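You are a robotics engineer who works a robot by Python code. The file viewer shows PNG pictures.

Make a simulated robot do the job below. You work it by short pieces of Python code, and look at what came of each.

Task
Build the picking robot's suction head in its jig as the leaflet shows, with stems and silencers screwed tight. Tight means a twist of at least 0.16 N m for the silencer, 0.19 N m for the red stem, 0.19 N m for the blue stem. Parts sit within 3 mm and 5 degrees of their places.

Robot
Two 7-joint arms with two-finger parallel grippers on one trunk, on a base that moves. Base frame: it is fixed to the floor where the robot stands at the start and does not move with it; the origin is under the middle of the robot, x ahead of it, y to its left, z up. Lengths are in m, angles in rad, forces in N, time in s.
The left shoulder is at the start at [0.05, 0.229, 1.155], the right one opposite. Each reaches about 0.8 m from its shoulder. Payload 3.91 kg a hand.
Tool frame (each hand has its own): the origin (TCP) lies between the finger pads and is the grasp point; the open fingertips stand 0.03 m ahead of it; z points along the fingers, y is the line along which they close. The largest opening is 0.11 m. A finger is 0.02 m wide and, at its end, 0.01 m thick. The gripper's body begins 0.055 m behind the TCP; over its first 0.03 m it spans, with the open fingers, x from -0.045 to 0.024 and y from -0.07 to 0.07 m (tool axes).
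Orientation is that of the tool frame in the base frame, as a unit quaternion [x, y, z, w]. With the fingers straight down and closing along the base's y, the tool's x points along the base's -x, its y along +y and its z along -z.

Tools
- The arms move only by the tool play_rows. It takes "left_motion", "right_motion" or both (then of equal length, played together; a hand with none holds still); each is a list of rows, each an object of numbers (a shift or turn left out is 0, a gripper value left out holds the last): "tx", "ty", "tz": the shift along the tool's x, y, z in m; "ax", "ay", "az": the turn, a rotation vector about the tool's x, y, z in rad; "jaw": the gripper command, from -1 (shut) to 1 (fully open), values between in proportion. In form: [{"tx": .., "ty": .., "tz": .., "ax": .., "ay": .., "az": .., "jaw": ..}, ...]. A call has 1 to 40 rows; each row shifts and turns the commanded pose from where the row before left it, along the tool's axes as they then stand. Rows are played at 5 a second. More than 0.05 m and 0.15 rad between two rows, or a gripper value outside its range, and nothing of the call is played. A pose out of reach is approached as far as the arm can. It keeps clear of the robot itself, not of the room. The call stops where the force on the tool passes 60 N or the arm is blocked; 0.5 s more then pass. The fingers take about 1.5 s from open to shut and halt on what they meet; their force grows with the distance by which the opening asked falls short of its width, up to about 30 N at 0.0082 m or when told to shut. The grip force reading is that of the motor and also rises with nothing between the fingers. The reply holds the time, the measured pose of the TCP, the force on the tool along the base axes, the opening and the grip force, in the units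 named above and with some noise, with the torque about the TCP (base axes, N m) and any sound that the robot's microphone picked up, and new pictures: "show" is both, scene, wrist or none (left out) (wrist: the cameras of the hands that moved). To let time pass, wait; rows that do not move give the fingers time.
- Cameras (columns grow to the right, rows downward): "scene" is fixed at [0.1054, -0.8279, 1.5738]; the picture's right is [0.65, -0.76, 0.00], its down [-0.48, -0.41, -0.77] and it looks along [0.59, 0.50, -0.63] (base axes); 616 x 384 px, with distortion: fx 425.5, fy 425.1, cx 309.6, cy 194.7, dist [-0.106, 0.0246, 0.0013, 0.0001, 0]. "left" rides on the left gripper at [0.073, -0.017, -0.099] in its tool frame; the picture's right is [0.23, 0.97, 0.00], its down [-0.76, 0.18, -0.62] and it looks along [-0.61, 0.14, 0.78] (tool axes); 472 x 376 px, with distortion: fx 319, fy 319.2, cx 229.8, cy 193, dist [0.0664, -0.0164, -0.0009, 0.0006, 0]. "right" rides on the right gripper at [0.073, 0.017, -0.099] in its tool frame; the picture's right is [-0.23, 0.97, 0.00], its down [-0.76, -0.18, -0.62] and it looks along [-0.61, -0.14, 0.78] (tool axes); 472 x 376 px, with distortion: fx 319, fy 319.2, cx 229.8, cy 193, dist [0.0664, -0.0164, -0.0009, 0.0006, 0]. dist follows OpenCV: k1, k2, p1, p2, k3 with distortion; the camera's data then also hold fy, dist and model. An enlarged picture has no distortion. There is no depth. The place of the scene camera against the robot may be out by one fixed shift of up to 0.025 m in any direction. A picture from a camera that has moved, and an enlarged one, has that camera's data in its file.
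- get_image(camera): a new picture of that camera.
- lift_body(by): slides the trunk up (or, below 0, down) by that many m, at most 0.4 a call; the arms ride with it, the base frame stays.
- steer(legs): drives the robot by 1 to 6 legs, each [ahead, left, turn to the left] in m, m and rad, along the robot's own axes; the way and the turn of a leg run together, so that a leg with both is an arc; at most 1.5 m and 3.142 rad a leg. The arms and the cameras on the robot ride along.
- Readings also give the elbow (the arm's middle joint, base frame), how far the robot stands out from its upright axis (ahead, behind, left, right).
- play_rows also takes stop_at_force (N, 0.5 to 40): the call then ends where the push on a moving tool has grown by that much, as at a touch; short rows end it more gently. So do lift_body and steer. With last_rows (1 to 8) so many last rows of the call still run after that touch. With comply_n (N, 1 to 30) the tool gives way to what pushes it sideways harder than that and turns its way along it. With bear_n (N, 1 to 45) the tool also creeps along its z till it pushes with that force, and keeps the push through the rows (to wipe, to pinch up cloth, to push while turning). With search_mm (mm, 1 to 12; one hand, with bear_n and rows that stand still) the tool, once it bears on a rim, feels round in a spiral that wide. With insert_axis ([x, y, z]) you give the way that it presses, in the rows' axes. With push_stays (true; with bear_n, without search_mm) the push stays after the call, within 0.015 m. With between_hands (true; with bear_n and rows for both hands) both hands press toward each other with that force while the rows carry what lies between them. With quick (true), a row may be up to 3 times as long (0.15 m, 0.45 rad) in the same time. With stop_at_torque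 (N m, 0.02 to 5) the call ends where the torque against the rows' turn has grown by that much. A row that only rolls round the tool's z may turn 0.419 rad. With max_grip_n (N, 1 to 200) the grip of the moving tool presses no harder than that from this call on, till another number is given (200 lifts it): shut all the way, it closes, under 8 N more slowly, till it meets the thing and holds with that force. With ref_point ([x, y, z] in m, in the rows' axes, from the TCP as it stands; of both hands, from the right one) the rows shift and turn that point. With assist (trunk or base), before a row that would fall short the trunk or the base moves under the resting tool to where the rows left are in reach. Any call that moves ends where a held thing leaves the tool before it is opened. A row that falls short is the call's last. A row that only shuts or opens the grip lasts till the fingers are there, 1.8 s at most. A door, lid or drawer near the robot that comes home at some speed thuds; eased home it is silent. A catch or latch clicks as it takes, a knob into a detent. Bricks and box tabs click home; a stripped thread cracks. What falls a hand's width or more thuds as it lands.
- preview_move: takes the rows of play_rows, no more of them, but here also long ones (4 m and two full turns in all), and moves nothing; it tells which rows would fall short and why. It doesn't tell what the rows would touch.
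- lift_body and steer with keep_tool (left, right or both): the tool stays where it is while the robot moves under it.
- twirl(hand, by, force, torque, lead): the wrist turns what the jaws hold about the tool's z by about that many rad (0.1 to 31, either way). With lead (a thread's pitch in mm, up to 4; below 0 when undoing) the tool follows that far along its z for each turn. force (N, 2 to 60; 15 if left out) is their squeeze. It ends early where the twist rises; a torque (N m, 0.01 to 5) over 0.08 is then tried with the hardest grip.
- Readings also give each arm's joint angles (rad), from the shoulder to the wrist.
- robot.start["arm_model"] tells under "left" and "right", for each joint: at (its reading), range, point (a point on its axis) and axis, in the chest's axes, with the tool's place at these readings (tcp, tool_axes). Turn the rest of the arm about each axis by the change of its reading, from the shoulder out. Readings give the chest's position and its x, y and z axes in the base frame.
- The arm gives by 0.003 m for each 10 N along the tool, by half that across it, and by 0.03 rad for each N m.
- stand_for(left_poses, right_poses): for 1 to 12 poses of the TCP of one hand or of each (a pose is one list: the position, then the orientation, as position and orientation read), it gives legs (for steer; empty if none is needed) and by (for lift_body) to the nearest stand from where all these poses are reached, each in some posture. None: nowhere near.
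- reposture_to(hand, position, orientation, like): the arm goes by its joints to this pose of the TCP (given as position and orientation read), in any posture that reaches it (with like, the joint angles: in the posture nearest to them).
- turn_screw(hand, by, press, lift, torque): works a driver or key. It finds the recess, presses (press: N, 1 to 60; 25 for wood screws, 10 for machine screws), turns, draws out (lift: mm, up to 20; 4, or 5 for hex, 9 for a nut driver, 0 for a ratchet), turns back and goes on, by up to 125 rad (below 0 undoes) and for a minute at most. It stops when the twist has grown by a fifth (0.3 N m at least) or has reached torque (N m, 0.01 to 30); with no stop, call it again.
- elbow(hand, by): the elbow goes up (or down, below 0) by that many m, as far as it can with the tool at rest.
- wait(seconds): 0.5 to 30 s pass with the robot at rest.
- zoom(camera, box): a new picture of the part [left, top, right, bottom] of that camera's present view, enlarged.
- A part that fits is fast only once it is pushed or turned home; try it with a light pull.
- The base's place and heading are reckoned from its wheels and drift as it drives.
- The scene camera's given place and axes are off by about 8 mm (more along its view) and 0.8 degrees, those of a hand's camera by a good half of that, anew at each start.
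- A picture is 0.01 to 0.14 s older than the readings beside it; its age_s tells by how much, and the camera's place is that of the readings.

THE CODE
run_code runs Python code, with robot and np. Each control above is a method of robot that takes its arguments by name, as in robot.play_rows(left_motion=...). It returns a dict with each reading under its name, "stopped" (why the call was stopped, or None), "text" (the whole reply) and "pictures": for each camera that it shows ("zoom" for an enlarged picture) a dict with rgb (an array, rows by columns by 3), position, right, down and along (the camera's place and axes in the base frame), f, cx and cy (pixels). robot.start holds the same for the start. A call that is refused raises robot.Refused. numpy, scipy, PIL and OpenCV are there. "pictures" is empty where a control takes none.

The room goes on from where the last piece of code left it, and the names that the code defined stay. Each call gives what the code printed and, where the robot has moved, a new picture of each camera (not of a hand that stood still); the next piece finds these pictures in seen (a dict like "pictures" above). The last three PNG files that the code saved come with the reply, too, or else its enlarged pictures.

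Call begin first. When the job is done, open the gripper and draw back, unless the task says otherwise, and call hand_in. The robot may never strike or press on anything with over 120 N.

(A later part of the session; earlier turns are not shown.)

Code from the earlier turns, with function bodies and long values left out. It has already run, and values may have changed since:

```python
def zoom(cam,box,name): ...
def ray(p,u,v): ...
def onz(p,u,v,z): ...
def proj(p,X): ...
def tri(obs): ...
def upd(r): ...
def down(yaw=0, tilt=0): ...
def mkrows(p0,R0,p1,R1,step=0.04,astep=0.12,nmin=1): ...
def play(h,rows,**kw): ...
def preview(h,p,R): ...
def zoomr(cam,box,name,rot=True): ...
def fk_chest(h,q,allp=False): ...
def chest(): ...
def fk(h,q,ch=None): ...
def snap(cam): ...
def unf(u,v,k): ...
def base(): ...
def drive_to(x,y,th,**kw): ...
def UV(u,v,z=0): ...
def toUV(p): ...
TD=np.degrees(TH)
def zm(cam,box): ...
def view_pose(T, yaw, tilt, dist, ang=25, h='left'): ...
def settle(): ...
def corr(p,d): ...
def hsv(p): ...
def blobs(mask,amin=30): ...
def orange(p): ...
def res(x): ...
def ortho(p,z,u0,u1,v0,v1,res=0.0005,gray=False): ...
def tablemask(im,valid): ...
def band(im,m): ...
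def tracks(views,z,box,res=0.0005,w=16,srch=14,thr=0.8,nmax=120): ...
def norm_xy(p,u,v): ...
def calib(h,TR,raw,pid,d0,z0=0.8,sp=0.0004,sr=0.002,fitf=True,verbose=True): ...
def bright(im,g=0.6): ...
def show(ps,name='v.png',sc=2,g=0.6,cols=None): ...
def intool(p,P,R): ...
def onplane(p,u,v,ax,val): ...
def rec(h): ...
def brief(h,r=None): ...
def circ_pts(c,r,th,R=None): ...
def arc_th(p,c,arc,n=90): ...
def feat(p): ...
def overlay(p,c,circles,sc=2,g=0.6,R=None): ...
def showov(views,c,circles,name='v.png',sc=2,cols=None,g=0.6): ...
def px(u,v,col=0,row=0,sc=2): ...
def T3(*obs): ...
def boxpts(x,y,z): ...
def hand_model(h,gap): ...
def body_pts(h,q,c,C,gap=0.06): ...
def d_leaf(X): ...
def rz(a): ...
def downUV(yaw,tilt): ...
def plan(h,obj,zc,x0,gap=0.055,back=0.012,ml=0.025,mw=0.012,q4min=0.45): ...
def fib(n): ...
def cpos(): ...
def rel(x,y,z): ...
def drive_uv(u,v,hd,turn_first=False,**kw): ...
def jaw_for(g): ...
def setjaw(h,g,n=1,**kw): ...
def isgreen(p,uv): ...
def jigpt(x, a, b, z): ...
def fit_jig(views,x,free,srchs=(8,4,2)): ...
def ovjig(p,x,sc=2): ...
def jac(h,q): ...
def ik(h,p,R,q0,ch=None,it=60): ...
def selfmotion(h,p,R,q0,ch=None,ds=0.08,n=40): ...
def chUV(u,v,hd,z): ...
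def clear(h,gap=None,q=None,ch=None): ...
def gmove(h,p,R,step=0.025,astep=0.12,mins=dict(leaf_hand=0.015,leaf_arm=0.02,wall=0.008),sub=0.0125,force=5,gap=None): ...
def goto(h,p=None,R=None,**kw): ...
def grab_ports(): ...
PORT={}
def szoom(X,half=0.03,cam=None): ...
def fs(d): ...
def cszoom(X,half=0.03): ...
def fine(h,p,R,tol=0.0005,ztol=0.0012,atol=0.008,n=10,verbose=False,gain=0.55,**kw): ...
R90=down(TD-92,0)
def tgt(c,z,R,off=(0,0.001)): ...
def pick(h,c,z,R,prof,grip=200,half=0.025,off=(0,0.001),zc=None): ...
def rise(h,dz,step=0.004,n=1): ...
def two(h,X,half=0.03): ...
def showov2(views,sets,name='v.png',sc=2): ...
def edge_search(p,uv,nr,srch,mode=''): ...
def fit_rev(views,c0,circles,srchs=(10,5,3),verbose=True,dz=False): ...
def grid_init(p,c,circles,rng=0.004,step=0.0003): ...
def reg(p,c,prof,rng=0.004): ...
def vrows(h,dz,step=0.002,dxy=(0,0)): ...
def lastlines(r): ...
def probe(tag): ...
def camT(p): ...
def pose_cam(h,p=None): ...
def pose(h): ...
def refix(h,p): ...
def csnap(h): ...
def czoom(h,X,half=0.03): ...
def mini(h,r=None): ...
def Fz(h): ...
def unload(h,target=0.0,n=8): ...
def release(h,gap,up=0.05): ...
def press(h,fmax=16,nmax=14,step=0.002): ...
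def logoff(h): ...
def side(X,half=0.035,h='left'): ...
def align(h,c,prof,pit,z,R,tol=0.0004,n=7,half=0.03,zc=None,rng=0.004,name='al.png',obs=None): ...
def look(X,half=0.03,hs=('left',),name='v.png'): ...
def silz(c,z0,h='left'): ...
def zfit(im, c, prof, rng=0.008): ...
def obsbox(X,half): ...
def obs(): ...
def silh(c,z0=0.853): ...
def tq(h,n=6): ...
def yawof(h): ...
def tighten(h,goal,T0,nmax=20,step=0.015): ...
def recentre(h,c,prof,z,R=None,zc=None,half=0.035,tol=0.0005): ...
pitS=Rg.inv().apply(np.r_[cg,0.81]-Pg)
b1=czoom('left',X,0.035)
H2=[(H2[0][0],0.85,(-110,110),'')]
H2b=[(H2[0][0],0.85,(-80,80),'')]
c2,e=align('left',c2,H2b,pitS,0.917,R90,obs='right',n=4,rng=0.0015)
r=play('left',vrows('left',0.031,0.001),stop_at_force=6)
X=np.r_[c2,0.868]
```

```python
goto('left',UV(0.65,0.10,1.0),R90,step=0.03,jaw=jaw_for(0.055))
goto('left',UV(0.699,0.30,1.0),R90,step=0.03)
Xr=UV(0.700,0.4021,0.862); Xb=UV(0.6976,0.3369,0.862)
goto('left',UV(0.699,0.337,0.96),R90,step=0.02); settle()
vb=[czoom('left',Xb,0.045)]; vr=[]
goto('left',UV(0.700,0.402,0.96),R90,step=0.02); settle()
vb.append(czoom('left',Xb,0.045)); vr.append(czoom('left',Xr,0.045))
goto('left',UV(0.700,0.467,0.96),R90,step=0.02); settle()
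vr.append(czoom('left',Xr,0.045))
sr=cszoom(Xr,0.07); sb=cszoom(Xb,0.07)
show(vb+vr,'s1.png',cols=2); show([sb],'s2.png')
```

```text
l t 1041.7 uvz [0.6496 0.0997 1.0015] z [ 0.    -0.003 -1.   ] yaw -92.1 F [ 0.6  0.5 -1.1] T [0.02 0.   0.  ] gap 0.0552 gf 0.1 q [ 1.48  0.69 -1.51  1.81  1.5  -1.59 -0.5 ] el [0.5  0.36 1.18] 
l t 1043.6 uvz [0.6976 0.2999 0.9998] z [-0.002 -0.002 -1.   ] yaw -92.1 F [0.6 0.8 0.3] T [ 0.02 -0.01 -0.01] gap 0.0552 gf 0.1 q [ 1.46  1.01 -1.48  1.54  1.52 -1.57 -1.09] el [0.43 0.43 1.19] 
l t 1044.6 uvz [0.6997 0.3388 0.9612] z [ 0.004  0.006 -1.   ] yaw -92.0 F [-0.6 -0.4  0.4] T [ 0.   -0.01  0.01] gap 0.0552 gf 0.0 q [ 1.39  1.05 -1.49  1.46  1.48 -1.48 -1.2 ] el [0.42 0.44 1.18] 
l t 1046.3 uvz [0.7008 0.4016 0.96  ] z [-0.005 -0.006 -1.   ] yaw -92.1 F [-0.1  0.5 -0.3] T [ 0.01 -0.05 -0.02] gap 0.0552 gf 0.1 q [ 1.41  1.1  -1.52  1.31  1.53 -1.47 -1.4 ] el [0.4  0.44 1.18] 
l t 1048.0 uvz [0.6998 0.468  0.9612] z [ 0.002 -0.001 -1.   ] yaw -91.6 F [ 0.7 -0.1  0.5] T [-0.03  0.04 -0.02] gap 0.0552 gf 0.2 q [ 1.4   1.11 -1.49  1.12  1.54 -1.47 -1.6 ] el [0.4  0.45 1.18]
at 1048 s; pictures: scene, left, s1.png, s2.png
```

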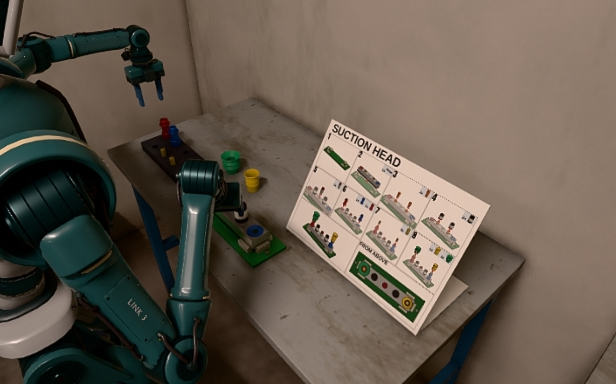

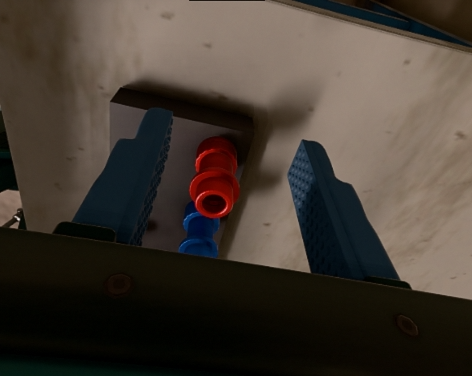

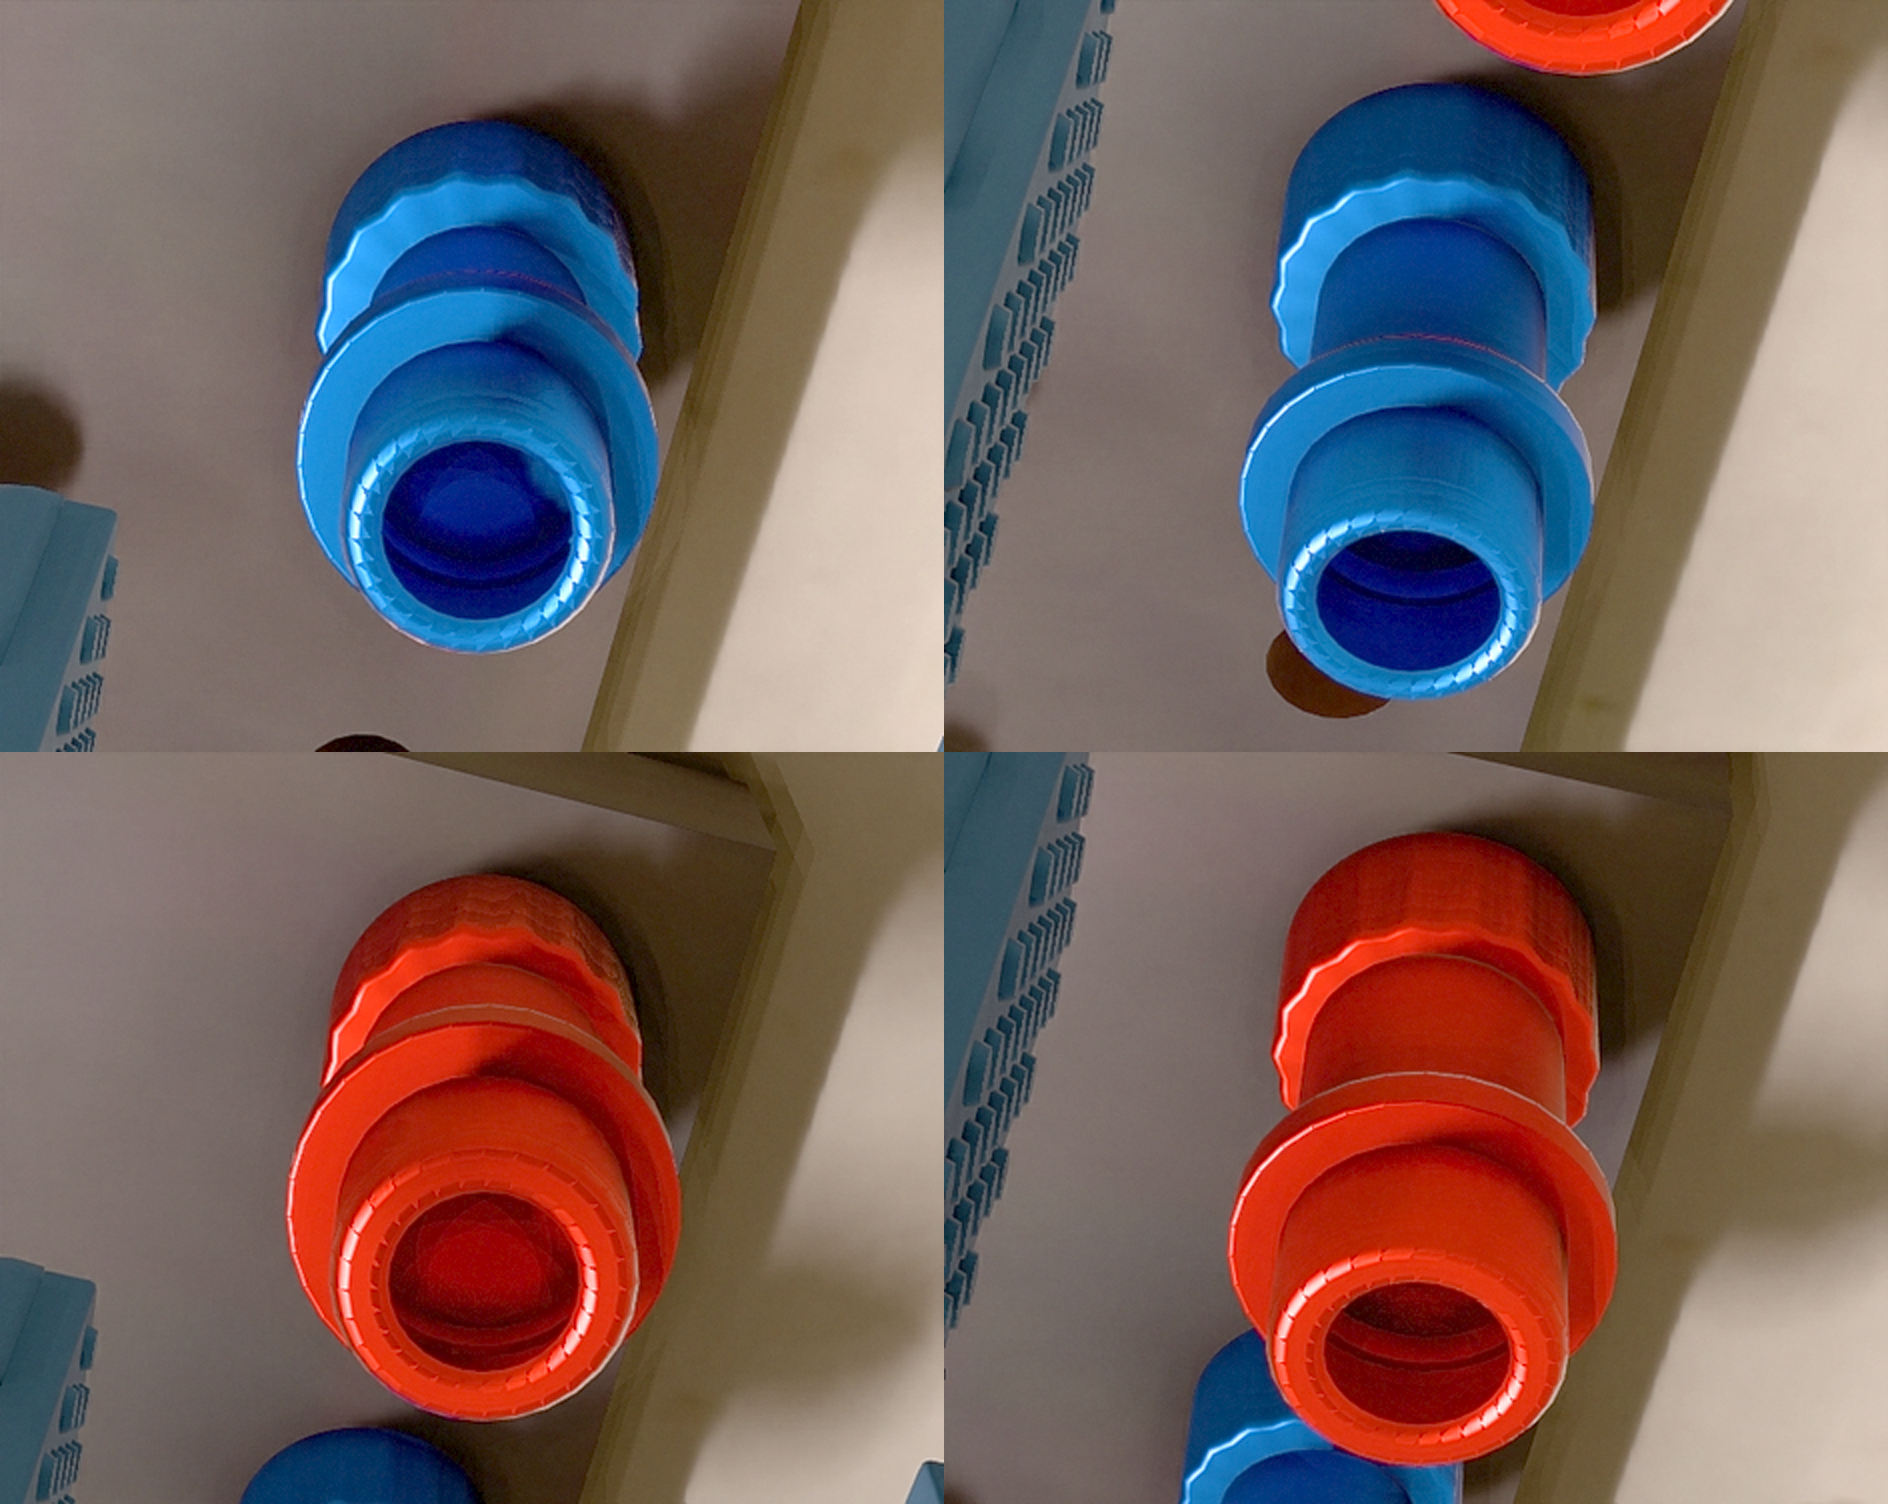

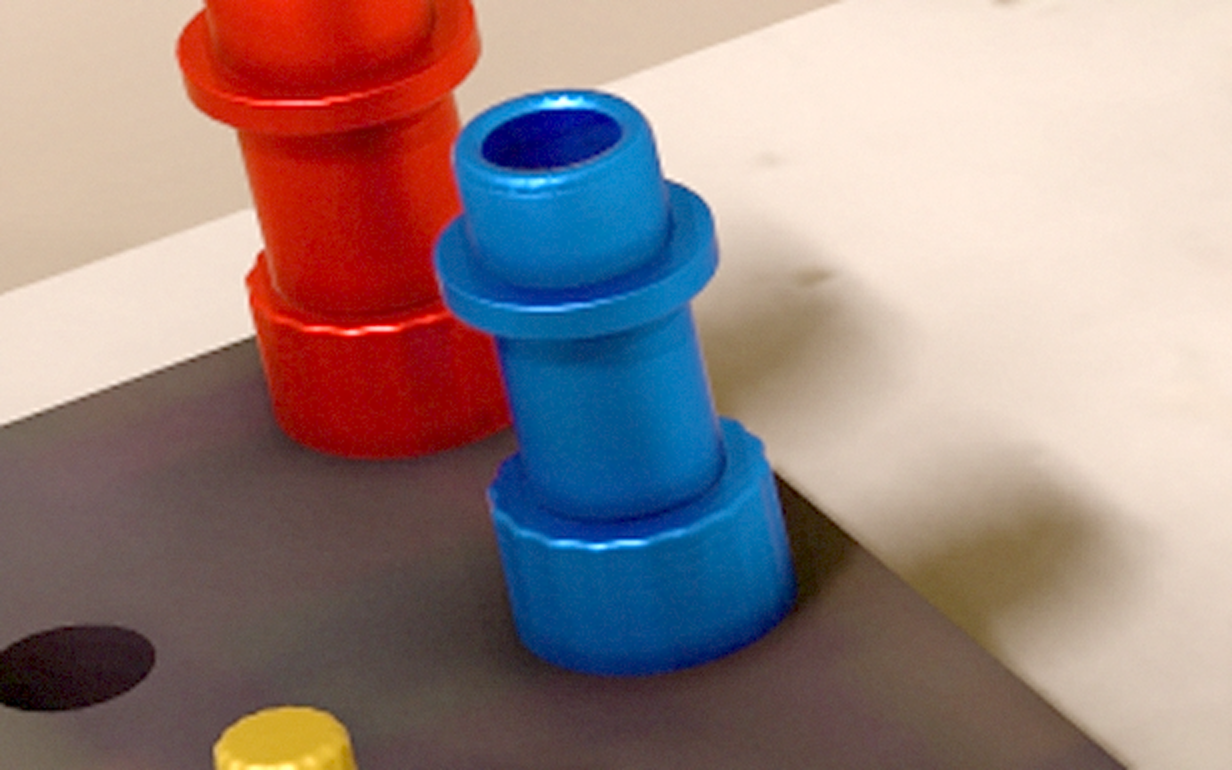

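```python
def stem_init(vs,pts):
    return T3(*[(v,*px(*q)) for v,q in zip(vs,pts)])
print(stem_init(vb,[(477,530),(1408-944,601)]), stem_init(vr,[(483,1280-752),(1417-944,1352-752)]))
cb0=UV(*stem_init(vb,[(477,530),(1408-944,601)])[0])
cr0=UV(*stem_init(vr,[(483,1280-752),(1417-944,1352-752)])[0])
zt=cb0[2]
pb=[(0.0083,zt,'all','rz'),(0.0165,0.831,'near','rz'),(0.0165,zt-0.014,(50,110),'rz'),(0.0165,zt-0.014,(-110,-50),'rz'),(0.0118,zt-0.001,'far','rz')]
cB,PB=fit_rev(vb,cb0[:2],pb,srchs=(8,5,3))
zt=cr0[2]
pr=[(0.0083,zt,'all','rz'),(0.0165,0.831,'near','rz'),(0.018,zt-0.014,(50,110),'rz'),(0.018,zt-0.014,(-110,-50),'rz'),(0.013,zt-0.001,'far','rz')]
cR,PR=fit_rev(vr,cr0[:2],pr,srchs=(8,5,3))
showov2(vb,[(cB,PB)],'s1.png'); showov2(vr,[(cR,PR)],'s2.png')
```

```text
(array([0.6987, 0.3349, 0.8928]), array([0.2, 0.2])) (array([0.7014, 0.3999, 0.892 ]), array([0.2, 0.2]))
axis uv [0.6987 0.3349] circles [(0.008, 0.8929), (0.0164, 0.8298), (0.0157, 0.8791), (0.016, 0.8795), (0.0107, 0.8935)] med res 0.49
axis uv [0.7016 0.3997] circles [(0.0081, 0.8921), (0.0165, 0.8285), (0.0174, 0.8782), (0.0174, 0.8781), (0.0125, 0.8927)] med res 0.55
at 1048 s; pictures: s1.png, s2.png
```

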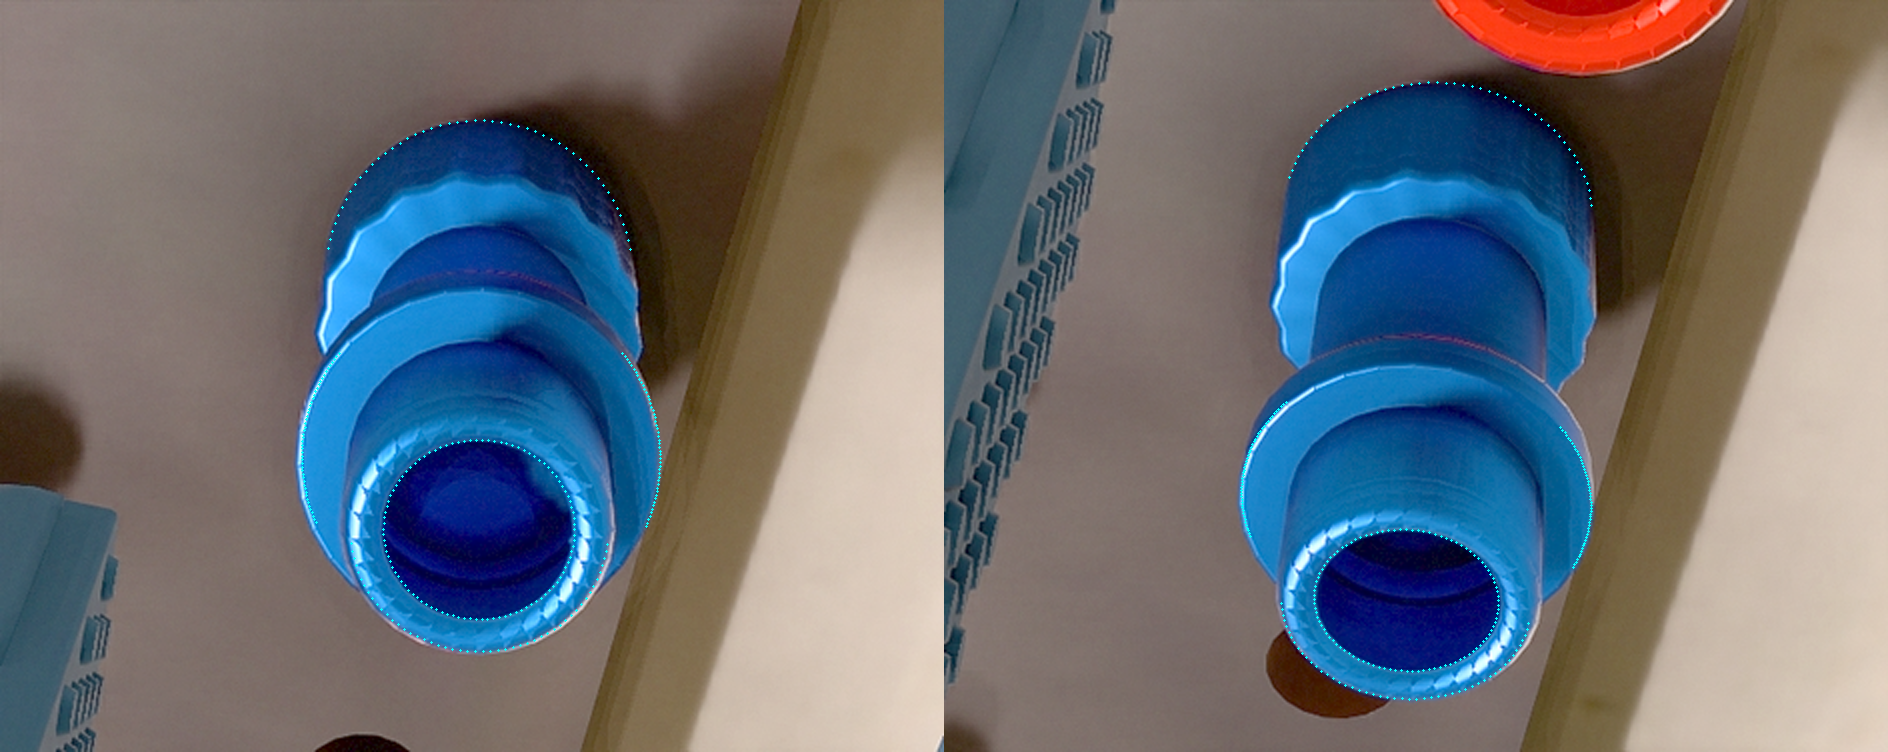

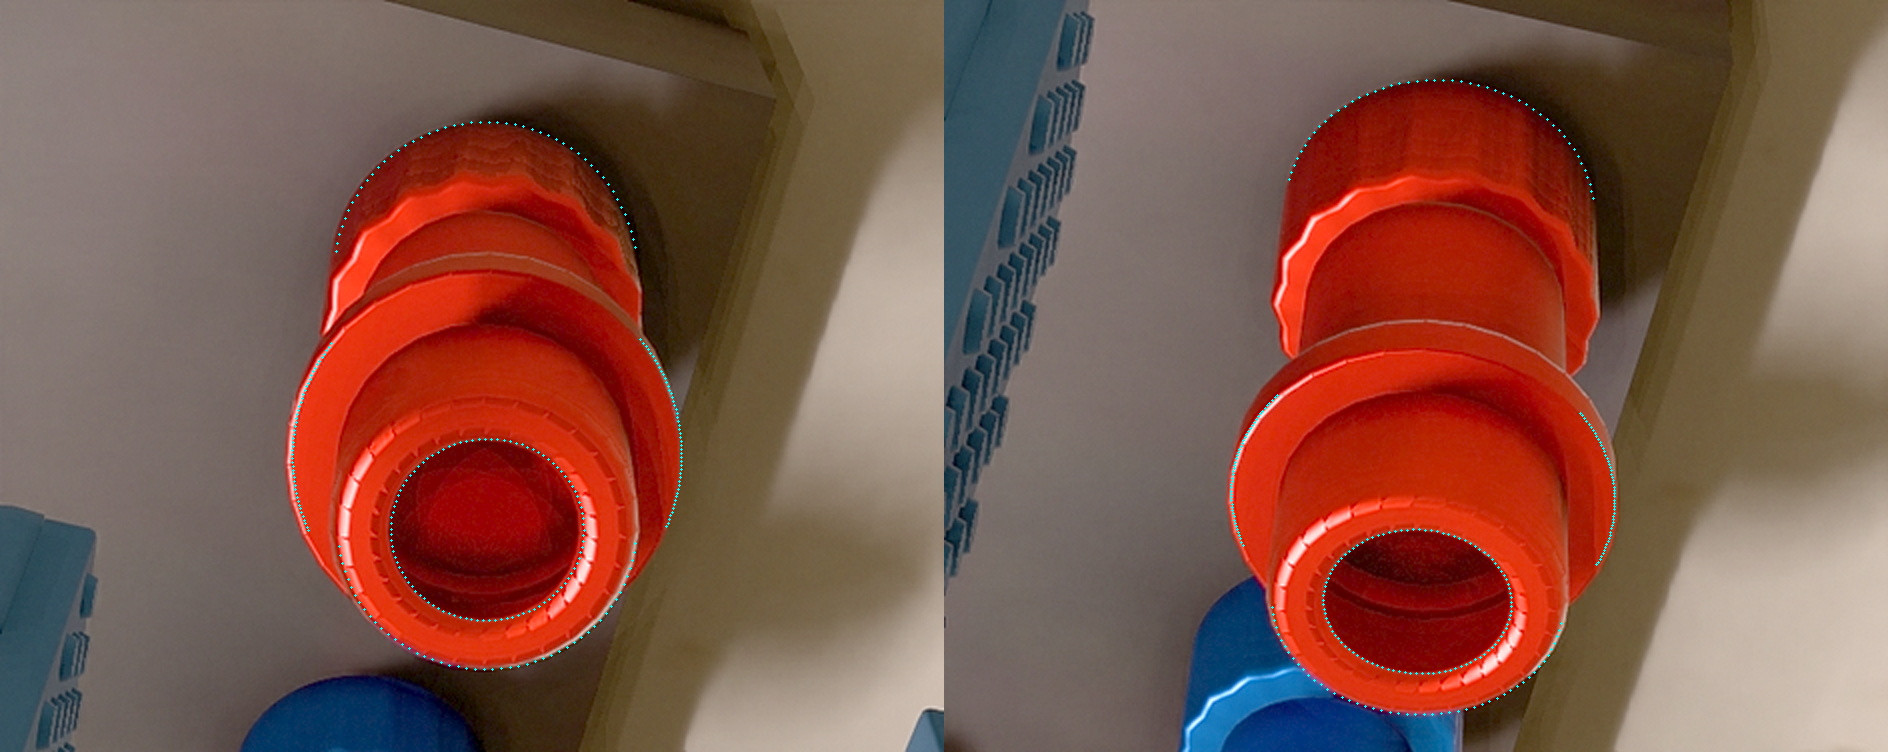

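```python
REDP=[(0.0081,0.0636,'all',''),(0.0165,0.0,'near',''),(0.0174,0.0497,(-60,60),''),(0.0125,0.0642,'far','')]
BLUP=[(0.008,0.0631,'all',''),(0.0164,0.0,'near',''),(0.0159,0.0495,(-60,60),''),(0.0107,0.0637,'far','')]
def at(prof,z): return [(r,zz+z,a,f) for r,zz,a,f in prof]
goto('left',np.r_[cR,0.96],R90,step=0.02,jaw=jaw_for(0.042))
goto('left',np.r_[cR,0.935],R90,step=0.01,stop_at_force=4); settle()
im=czoom('left',np.r_[cR,0.868],0.04); cR,pp=fit_rev([im]+vr,cR,at(REDP,0.83),srchs=(10,5,3),dz=True)
print(pp)
cR,_=fit_rev([im],cR,at(REDP,0.8295),srchs=(10,5,3))
cg,Pg,Rg=pick('left',cR,0.9115,R90,at(REDP,0.8295),half=0.04,off=(0,0.0005),zc=0.868)
```

```text
l t 1049.8 uvz [0.7014 0.4003 0.9602] z [-0.003 -0.002 -1.   ] yaw -92.0 F [ 0.4 -1.  -0.7] T [0.02 0.   0.  ] gap 0.042 gf 0.0 q [ 1.41  1.09 -1.52  1.32  1.52 -1.46 -1.39] el [0.41 0.45 1.18] 
l t 1051.2 uvz [0.7016 0.3992 0.9353] z [ 0.003  0.006 -1.   ] yaw -92.1 F [ 0.2 -0.7  0.2] T [-0.03  0.06 -0.01] gap 0.042 gf 0.0 q [ 1.36  1.08 -1.53  1.31  1.51 -1.4  -1.39] el [0.41 0.44 1.17] 
axis uv [0.7017 0.3993] circles [(0.0081, 0.8918), (0.0165, 0.8282), (0.0174, 0.8779), (0.0125, 0.8924)] med res 0.85
[(0.00810030094722924, 0.891829564523708, 'all', ''), (0.016500120394159094, 0.8282295254088771, 'near', ''), (0.017399906583275223, 0.8779296072086028, (-60, 60), ''), (0.012500000189411588, 0.8924295604867305, 'far', '')]
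axis uv [0.7017 0.3996] circles [(0.0081, 0.8931), (0.0165, 0.8295), (0.0174, 0.8792), (0.0125, 0.8937)] med res 0.40
(1, array([-0.1, -0.1,  0.6]), array([-5. ,  2.1, -0.9]))
before grip, in tool [0.0006 0.     0.0214]
l t 1055.0 uvz [0.7018 0.3991 0.9117] z [-0.003 -0.001 -1.   ] yaw -92.1 F [0.9 0.  0.9] T [0.01 0.   0.01] gap 0.024 gf 30.2 q [ 1.32  1.06 -1.53  1.27  1.51 -1.36 -1.4 ] el [0.41 0.44 1.17] 
after grip, in tool [0.0004 0.0009 0.0222]
at 1055 s; pictures: scene, left, pick.png
```

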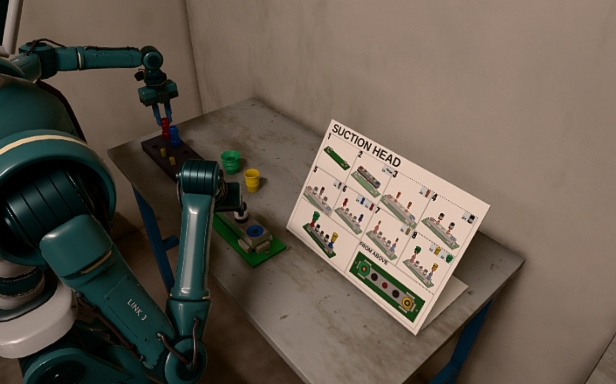

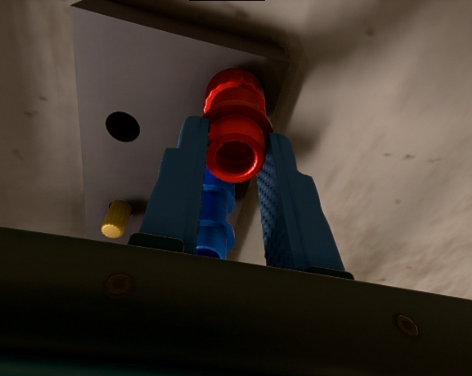

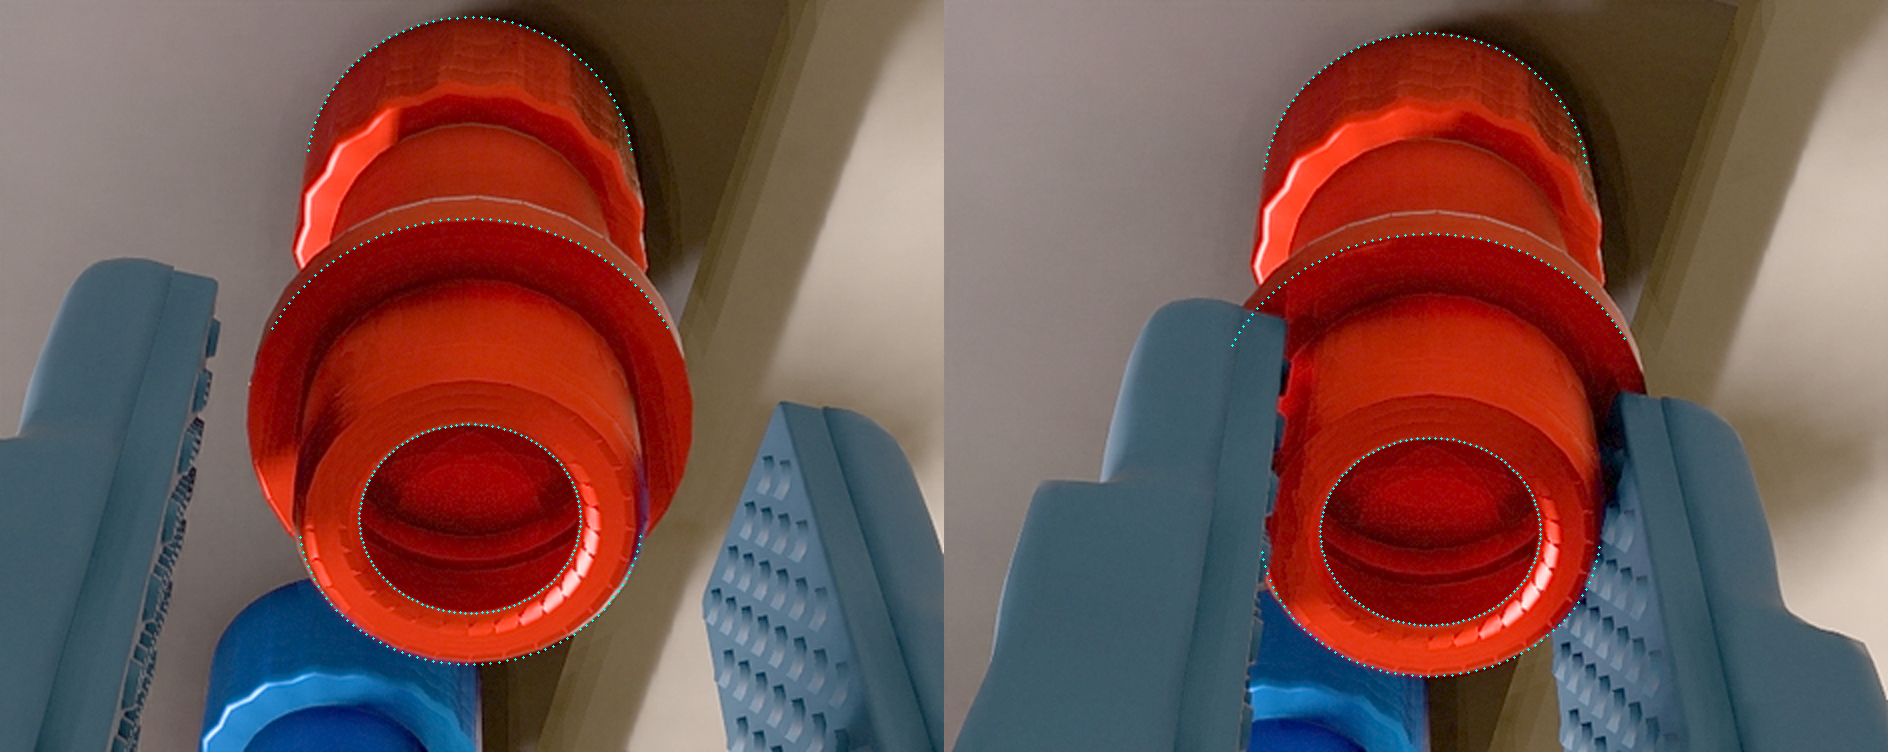

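```python
rise('left',0.04,n=4); settle()
P,R=pose('left'); dz=P[2]-Pg[2]
cc=(P+R.apply(Rg.inv().apply(np.r_[cg,0.85]-Pg)))
b1=czoom('left',cc,0.04); b2=cszoom(cc,0.08)
pp=at(REDP,0.8295+dz)
showov2([b1,b2],[(cc,pp)],'s1.png')
T=np.r_[PORT[0],0.872]
p0,R0=pose('right')
for yaw,tl in ((52,-33),(56,-33),(60,-33),(64,-33)):
    p,Rv=view_pose(T,TD+yaw,tl,0.30,ang=28,h='right')
    print(yaw,tl,toUV(p),robot.preview_move(right_motion=mkrows(p0,R0,p,Rv,0.02,0.12))['text'][:300])
```

```text
l t 1056.0 uvz [0.7009 0.3995 0.9217] z [-0.004 -0.002 -1.   ] yaw -92.1 F [-0.7  0.1 -1. ] T [ 0.03 -0.05  0.02] gap 0.024 gf 29.8 q [ 1.33  1.07 -1.52  1.28  1.51 -1.38 -1.4 ] el [0.41 0.44 1.17] 
l t 1057.0 uvz [0.7024 0.3987 0.9319] z [-0.003 -0.001 -1.   ] yaw -92.1 F [ 1.1  0.2 -0.1] T [0.03 0.01 0.  ] gap 0.024 gf 30.1 q [ 1.35  1.07 -1.52  1.29  1.51 -1.41 -1.4 ] el [0.41 0.44 1.17] 
l t 1057.9 uvz [0.7014 0.4001 0.9409] z [-0.003 -0.001 -1.   ] yaw -92.1 F [ 0.7  0.3 -0.8] T [-0.    0.02  0.03] gap 0.024 gf 29.6 q [ 1.36  1.08 -1.51  1.3   1.51 -1.43 -1.39] el [0.41 0.44 1.17] 
l t 1058.9 uvz [0.7013 0.3989 0.9518] z [-0.004 -0.001 -1.   ] yaw -92.1 F [ 0.5 -0.2 -0.2] T [-0.02 -0.   -0.02] gap 0.024 gf 30.3 q [ 1.38  1.09 -1.5   1.31  1.51 -1.46 -1.39] el [0.41 0.44 1.18] 
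52 -33 [ 0.5467 -0.0667  0.9739] every row is in reach
56 -33 [ 0.5549 -0.0728  0.9739] every row is in reach
60 -33 [ 0.5636 -0.0783  0.9739] every row is in reach
64 -33 [ 0.5726 -0.0831  0.9739] every row is in reach
at 1059 s; pictures: scene, left, s1.png
```

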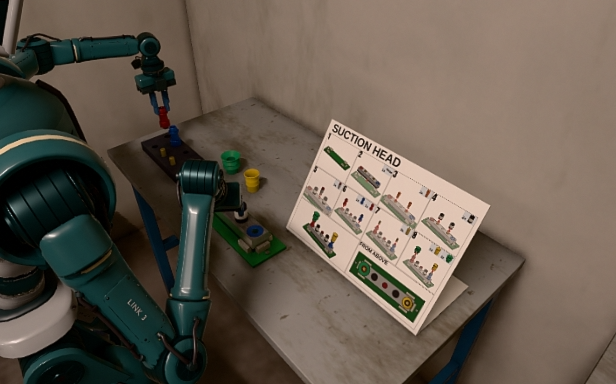

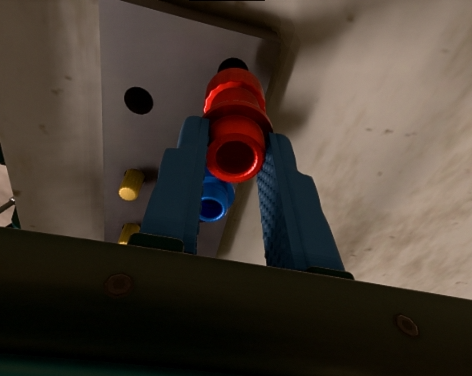

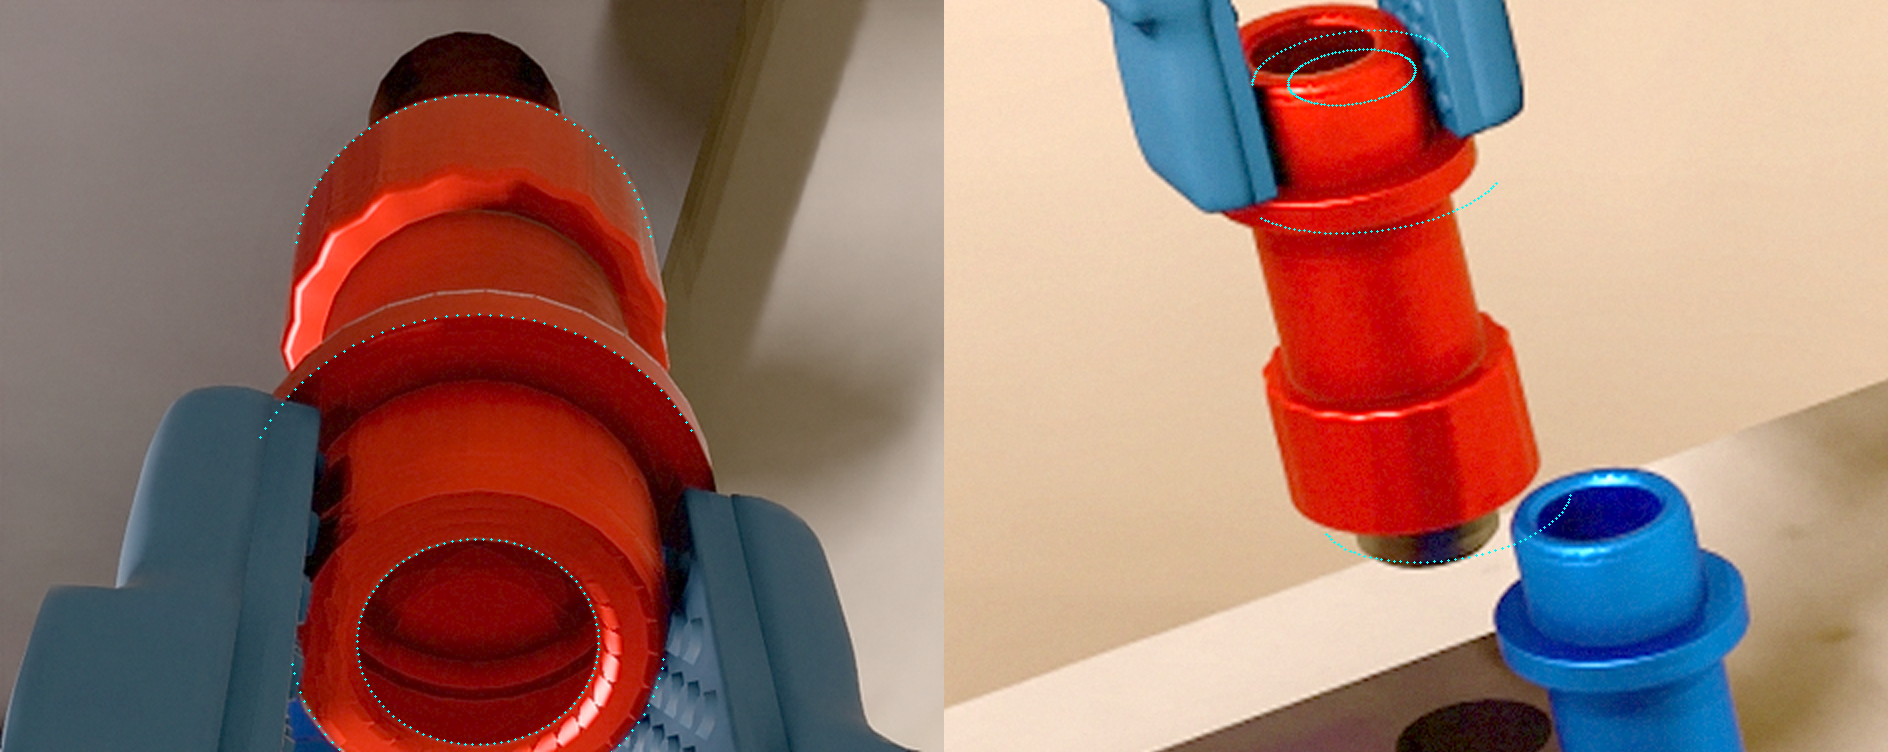

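```python
pitR=Rg.inv().apply(np.r_[cg,0.8295-0.011]-Pg); print('tip in tool',pitR)
rise('left',0.075,step=0.01)
p,Rv=view_pose(T,TD+52,-33,0.31,ang=28,h='right'); goto('right',p,Rv,step=0.02); print(clear('right'))
goto('left',UV(0.66,0.2,1.03),R90,step=0.025)
goto('left',np.r_[PORT[0],1.03],R90,step=0.025)
goto('left',np.r_[PORT[0],0.995],R90,step=0.01,stop_at_force=5); settle()
X=np.r_[PORT[0],0.86]
b1=czoom('left',X,0.04); b2=czoom('right',X+[0,0,0.015],0.06)
H0=[(0.0203,0.85,(-100,100),'r'),(0.0098,0.85,(-70,70),'r')]
c0,H0=fit_rev([b1],grid_init(b1,PORT[0],H0),H0,srchs=(4,3))
showov2([b1,b2],[(c0,H0)],'s1.png')
```

```text
tip in tool [0.0005 0.0011 0.0932]
l t 1062.9 uvz [0.7014 0.399  1.0265] z [-0.004 -0.001 -1.   ] yaw -92.1 F [ 0.3  0.1 -0.2] T [0.01 0.01 0.02] gap 0.024 gf 30.3 q [ 1.53  1.1  -1.48  1.34  1.54 -1.62 -1.38] el [0.41 0.45 1.2 ] 
r t 1064.6 uvz [ 0.5409 -0.0727  0.9777] z [ 0.333  0.428 -0.841] yaw 52.1 F [ 0.  -0.7  0.9] T [0.01 0.03 0.03] gap 0.0797 gf 0.0 q [ 0.19  0.02 -0.54  2.37 -2.82  1.94  3.01] el [ 0.33 -0.27  0.91] 
{'leaf_hand': 0.194, 'leaf_arm': 0.321, 'wall': 0.496, 'low': 0.037}
l t 1066.9 uvz [0.6598 0.1997 1.0305] z [ 0.005 -0.004 -1.   ] yaw -91.9 F [-0.2 -0.1 -0.4] T [-0.01 -0.   -0.02] gap 0.024 gf 29.7 q [ 1.53  0.93 -1.48  1.8   1.56 -1.63 -0.74] el [0.45 0.41 1.2 ] 
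l t 1068.7 uvz [0.6393 0.0487 1.0288] z [ 0.002  0.    -1.   ] yaw -91.9 F [-0.2  0.2 -1.7] T [-0.03 -0.   -0.04] gap 0.024 gf 29.7 q [ 1.51  0.55 -1.48  1.8   1.53 -1.64 -0.36] el [0.52 0.32 1.2 ] 
l t 1070.5 uvz [0.6388 0.0481 0.9967] z [-0.003  0.006 -1.   ] yaw -91.9 F [-0.1 -0.3 -0.8] T [0.01 0.01 0.  ] gap 0.024 gf 30.3 q [ 1.46  0.55 -1.51  1.8   1.48 -1.6  -0.36] el [0.52 0.32 1.18] 
axis uv [0.64   0.0454] circles [(0.0204, 0.85), (0.0099, 0.85)] med res 0.17
at 1071 s; pictures: scene, right, left, s1.png
```

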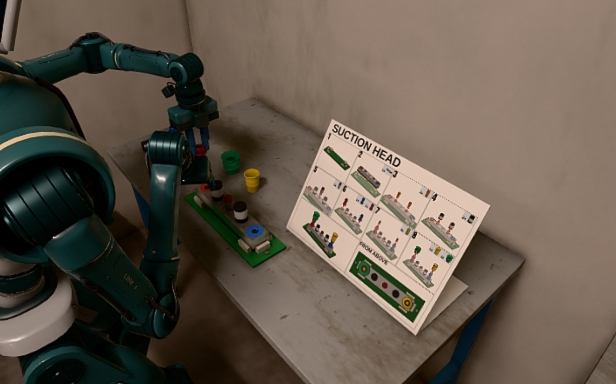

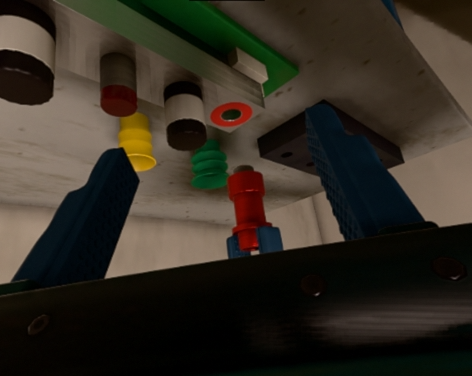

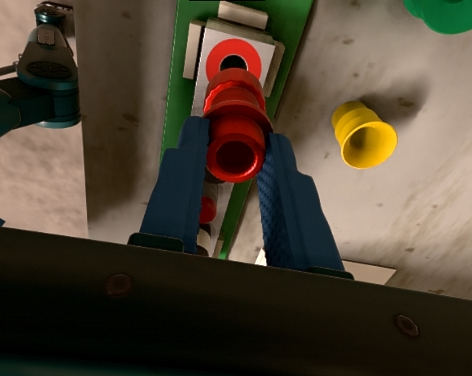

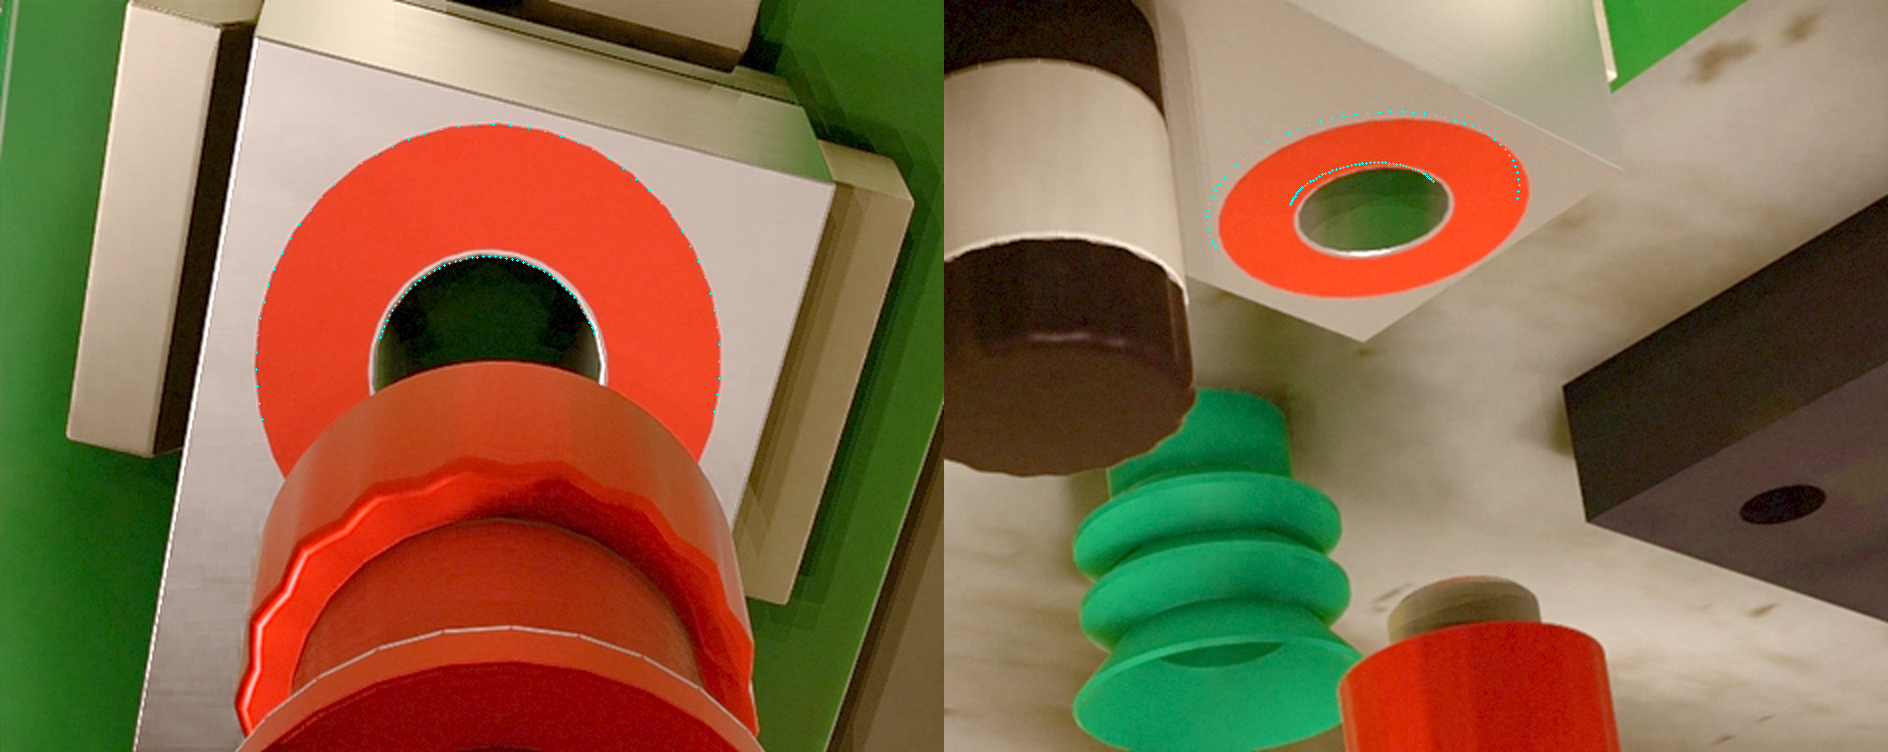

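```python
RG=[(0.0204,0.85,(-85,85),'')]
c0,e=align('left',c0,RG,pitR,0.965,R90,obs='right',n=3,half=0.035,rng=0.002)
c0,e=align('left',c0,RG,pitR,0.948,R90,obs='right',n=6,half=0.035,rng=0.0015)
```

```text
port [0.64   0.0453] res 0.14 err mm [  0.6  -3.9 -31.1] mrad [-4. -5.  3.]
  port [0.6386 0.0454] res 0.17 err mm [ 0.1 -0.8 -1.7] mrad [ 0. -1.  1.]
  port [0.6385 0.045 ] res 0.12 err mm [ 0.  -0.9 -0.7] mrad [ 0. -2.  1.]
  port [0.6384 0.0453] res 0.10 err mm [ 0.   0.6 -0.7] mrad [ 0. -2.  0.]
  port [0.6384 0.0451] res 0.13 err mm [ -0.    0.5 -17.8] mrad [ 0. -2.  0.]
  port [0.638 0.045] res 0.18 err mm [ 0.   0.2 -4.9] mrad [-0. -1. -0.]
  port [0.6392 0.0448] res 0.19 err mm [ 0.   0.1 -2.4] mrad [ 1. -1.  1.]
  port [0.6383 0.0448] res 0.15 err mm [-0.   0.2  0.4] mrad [-0. -1.  0.]
at 1080 s; pictures: scene, left, al.png
```

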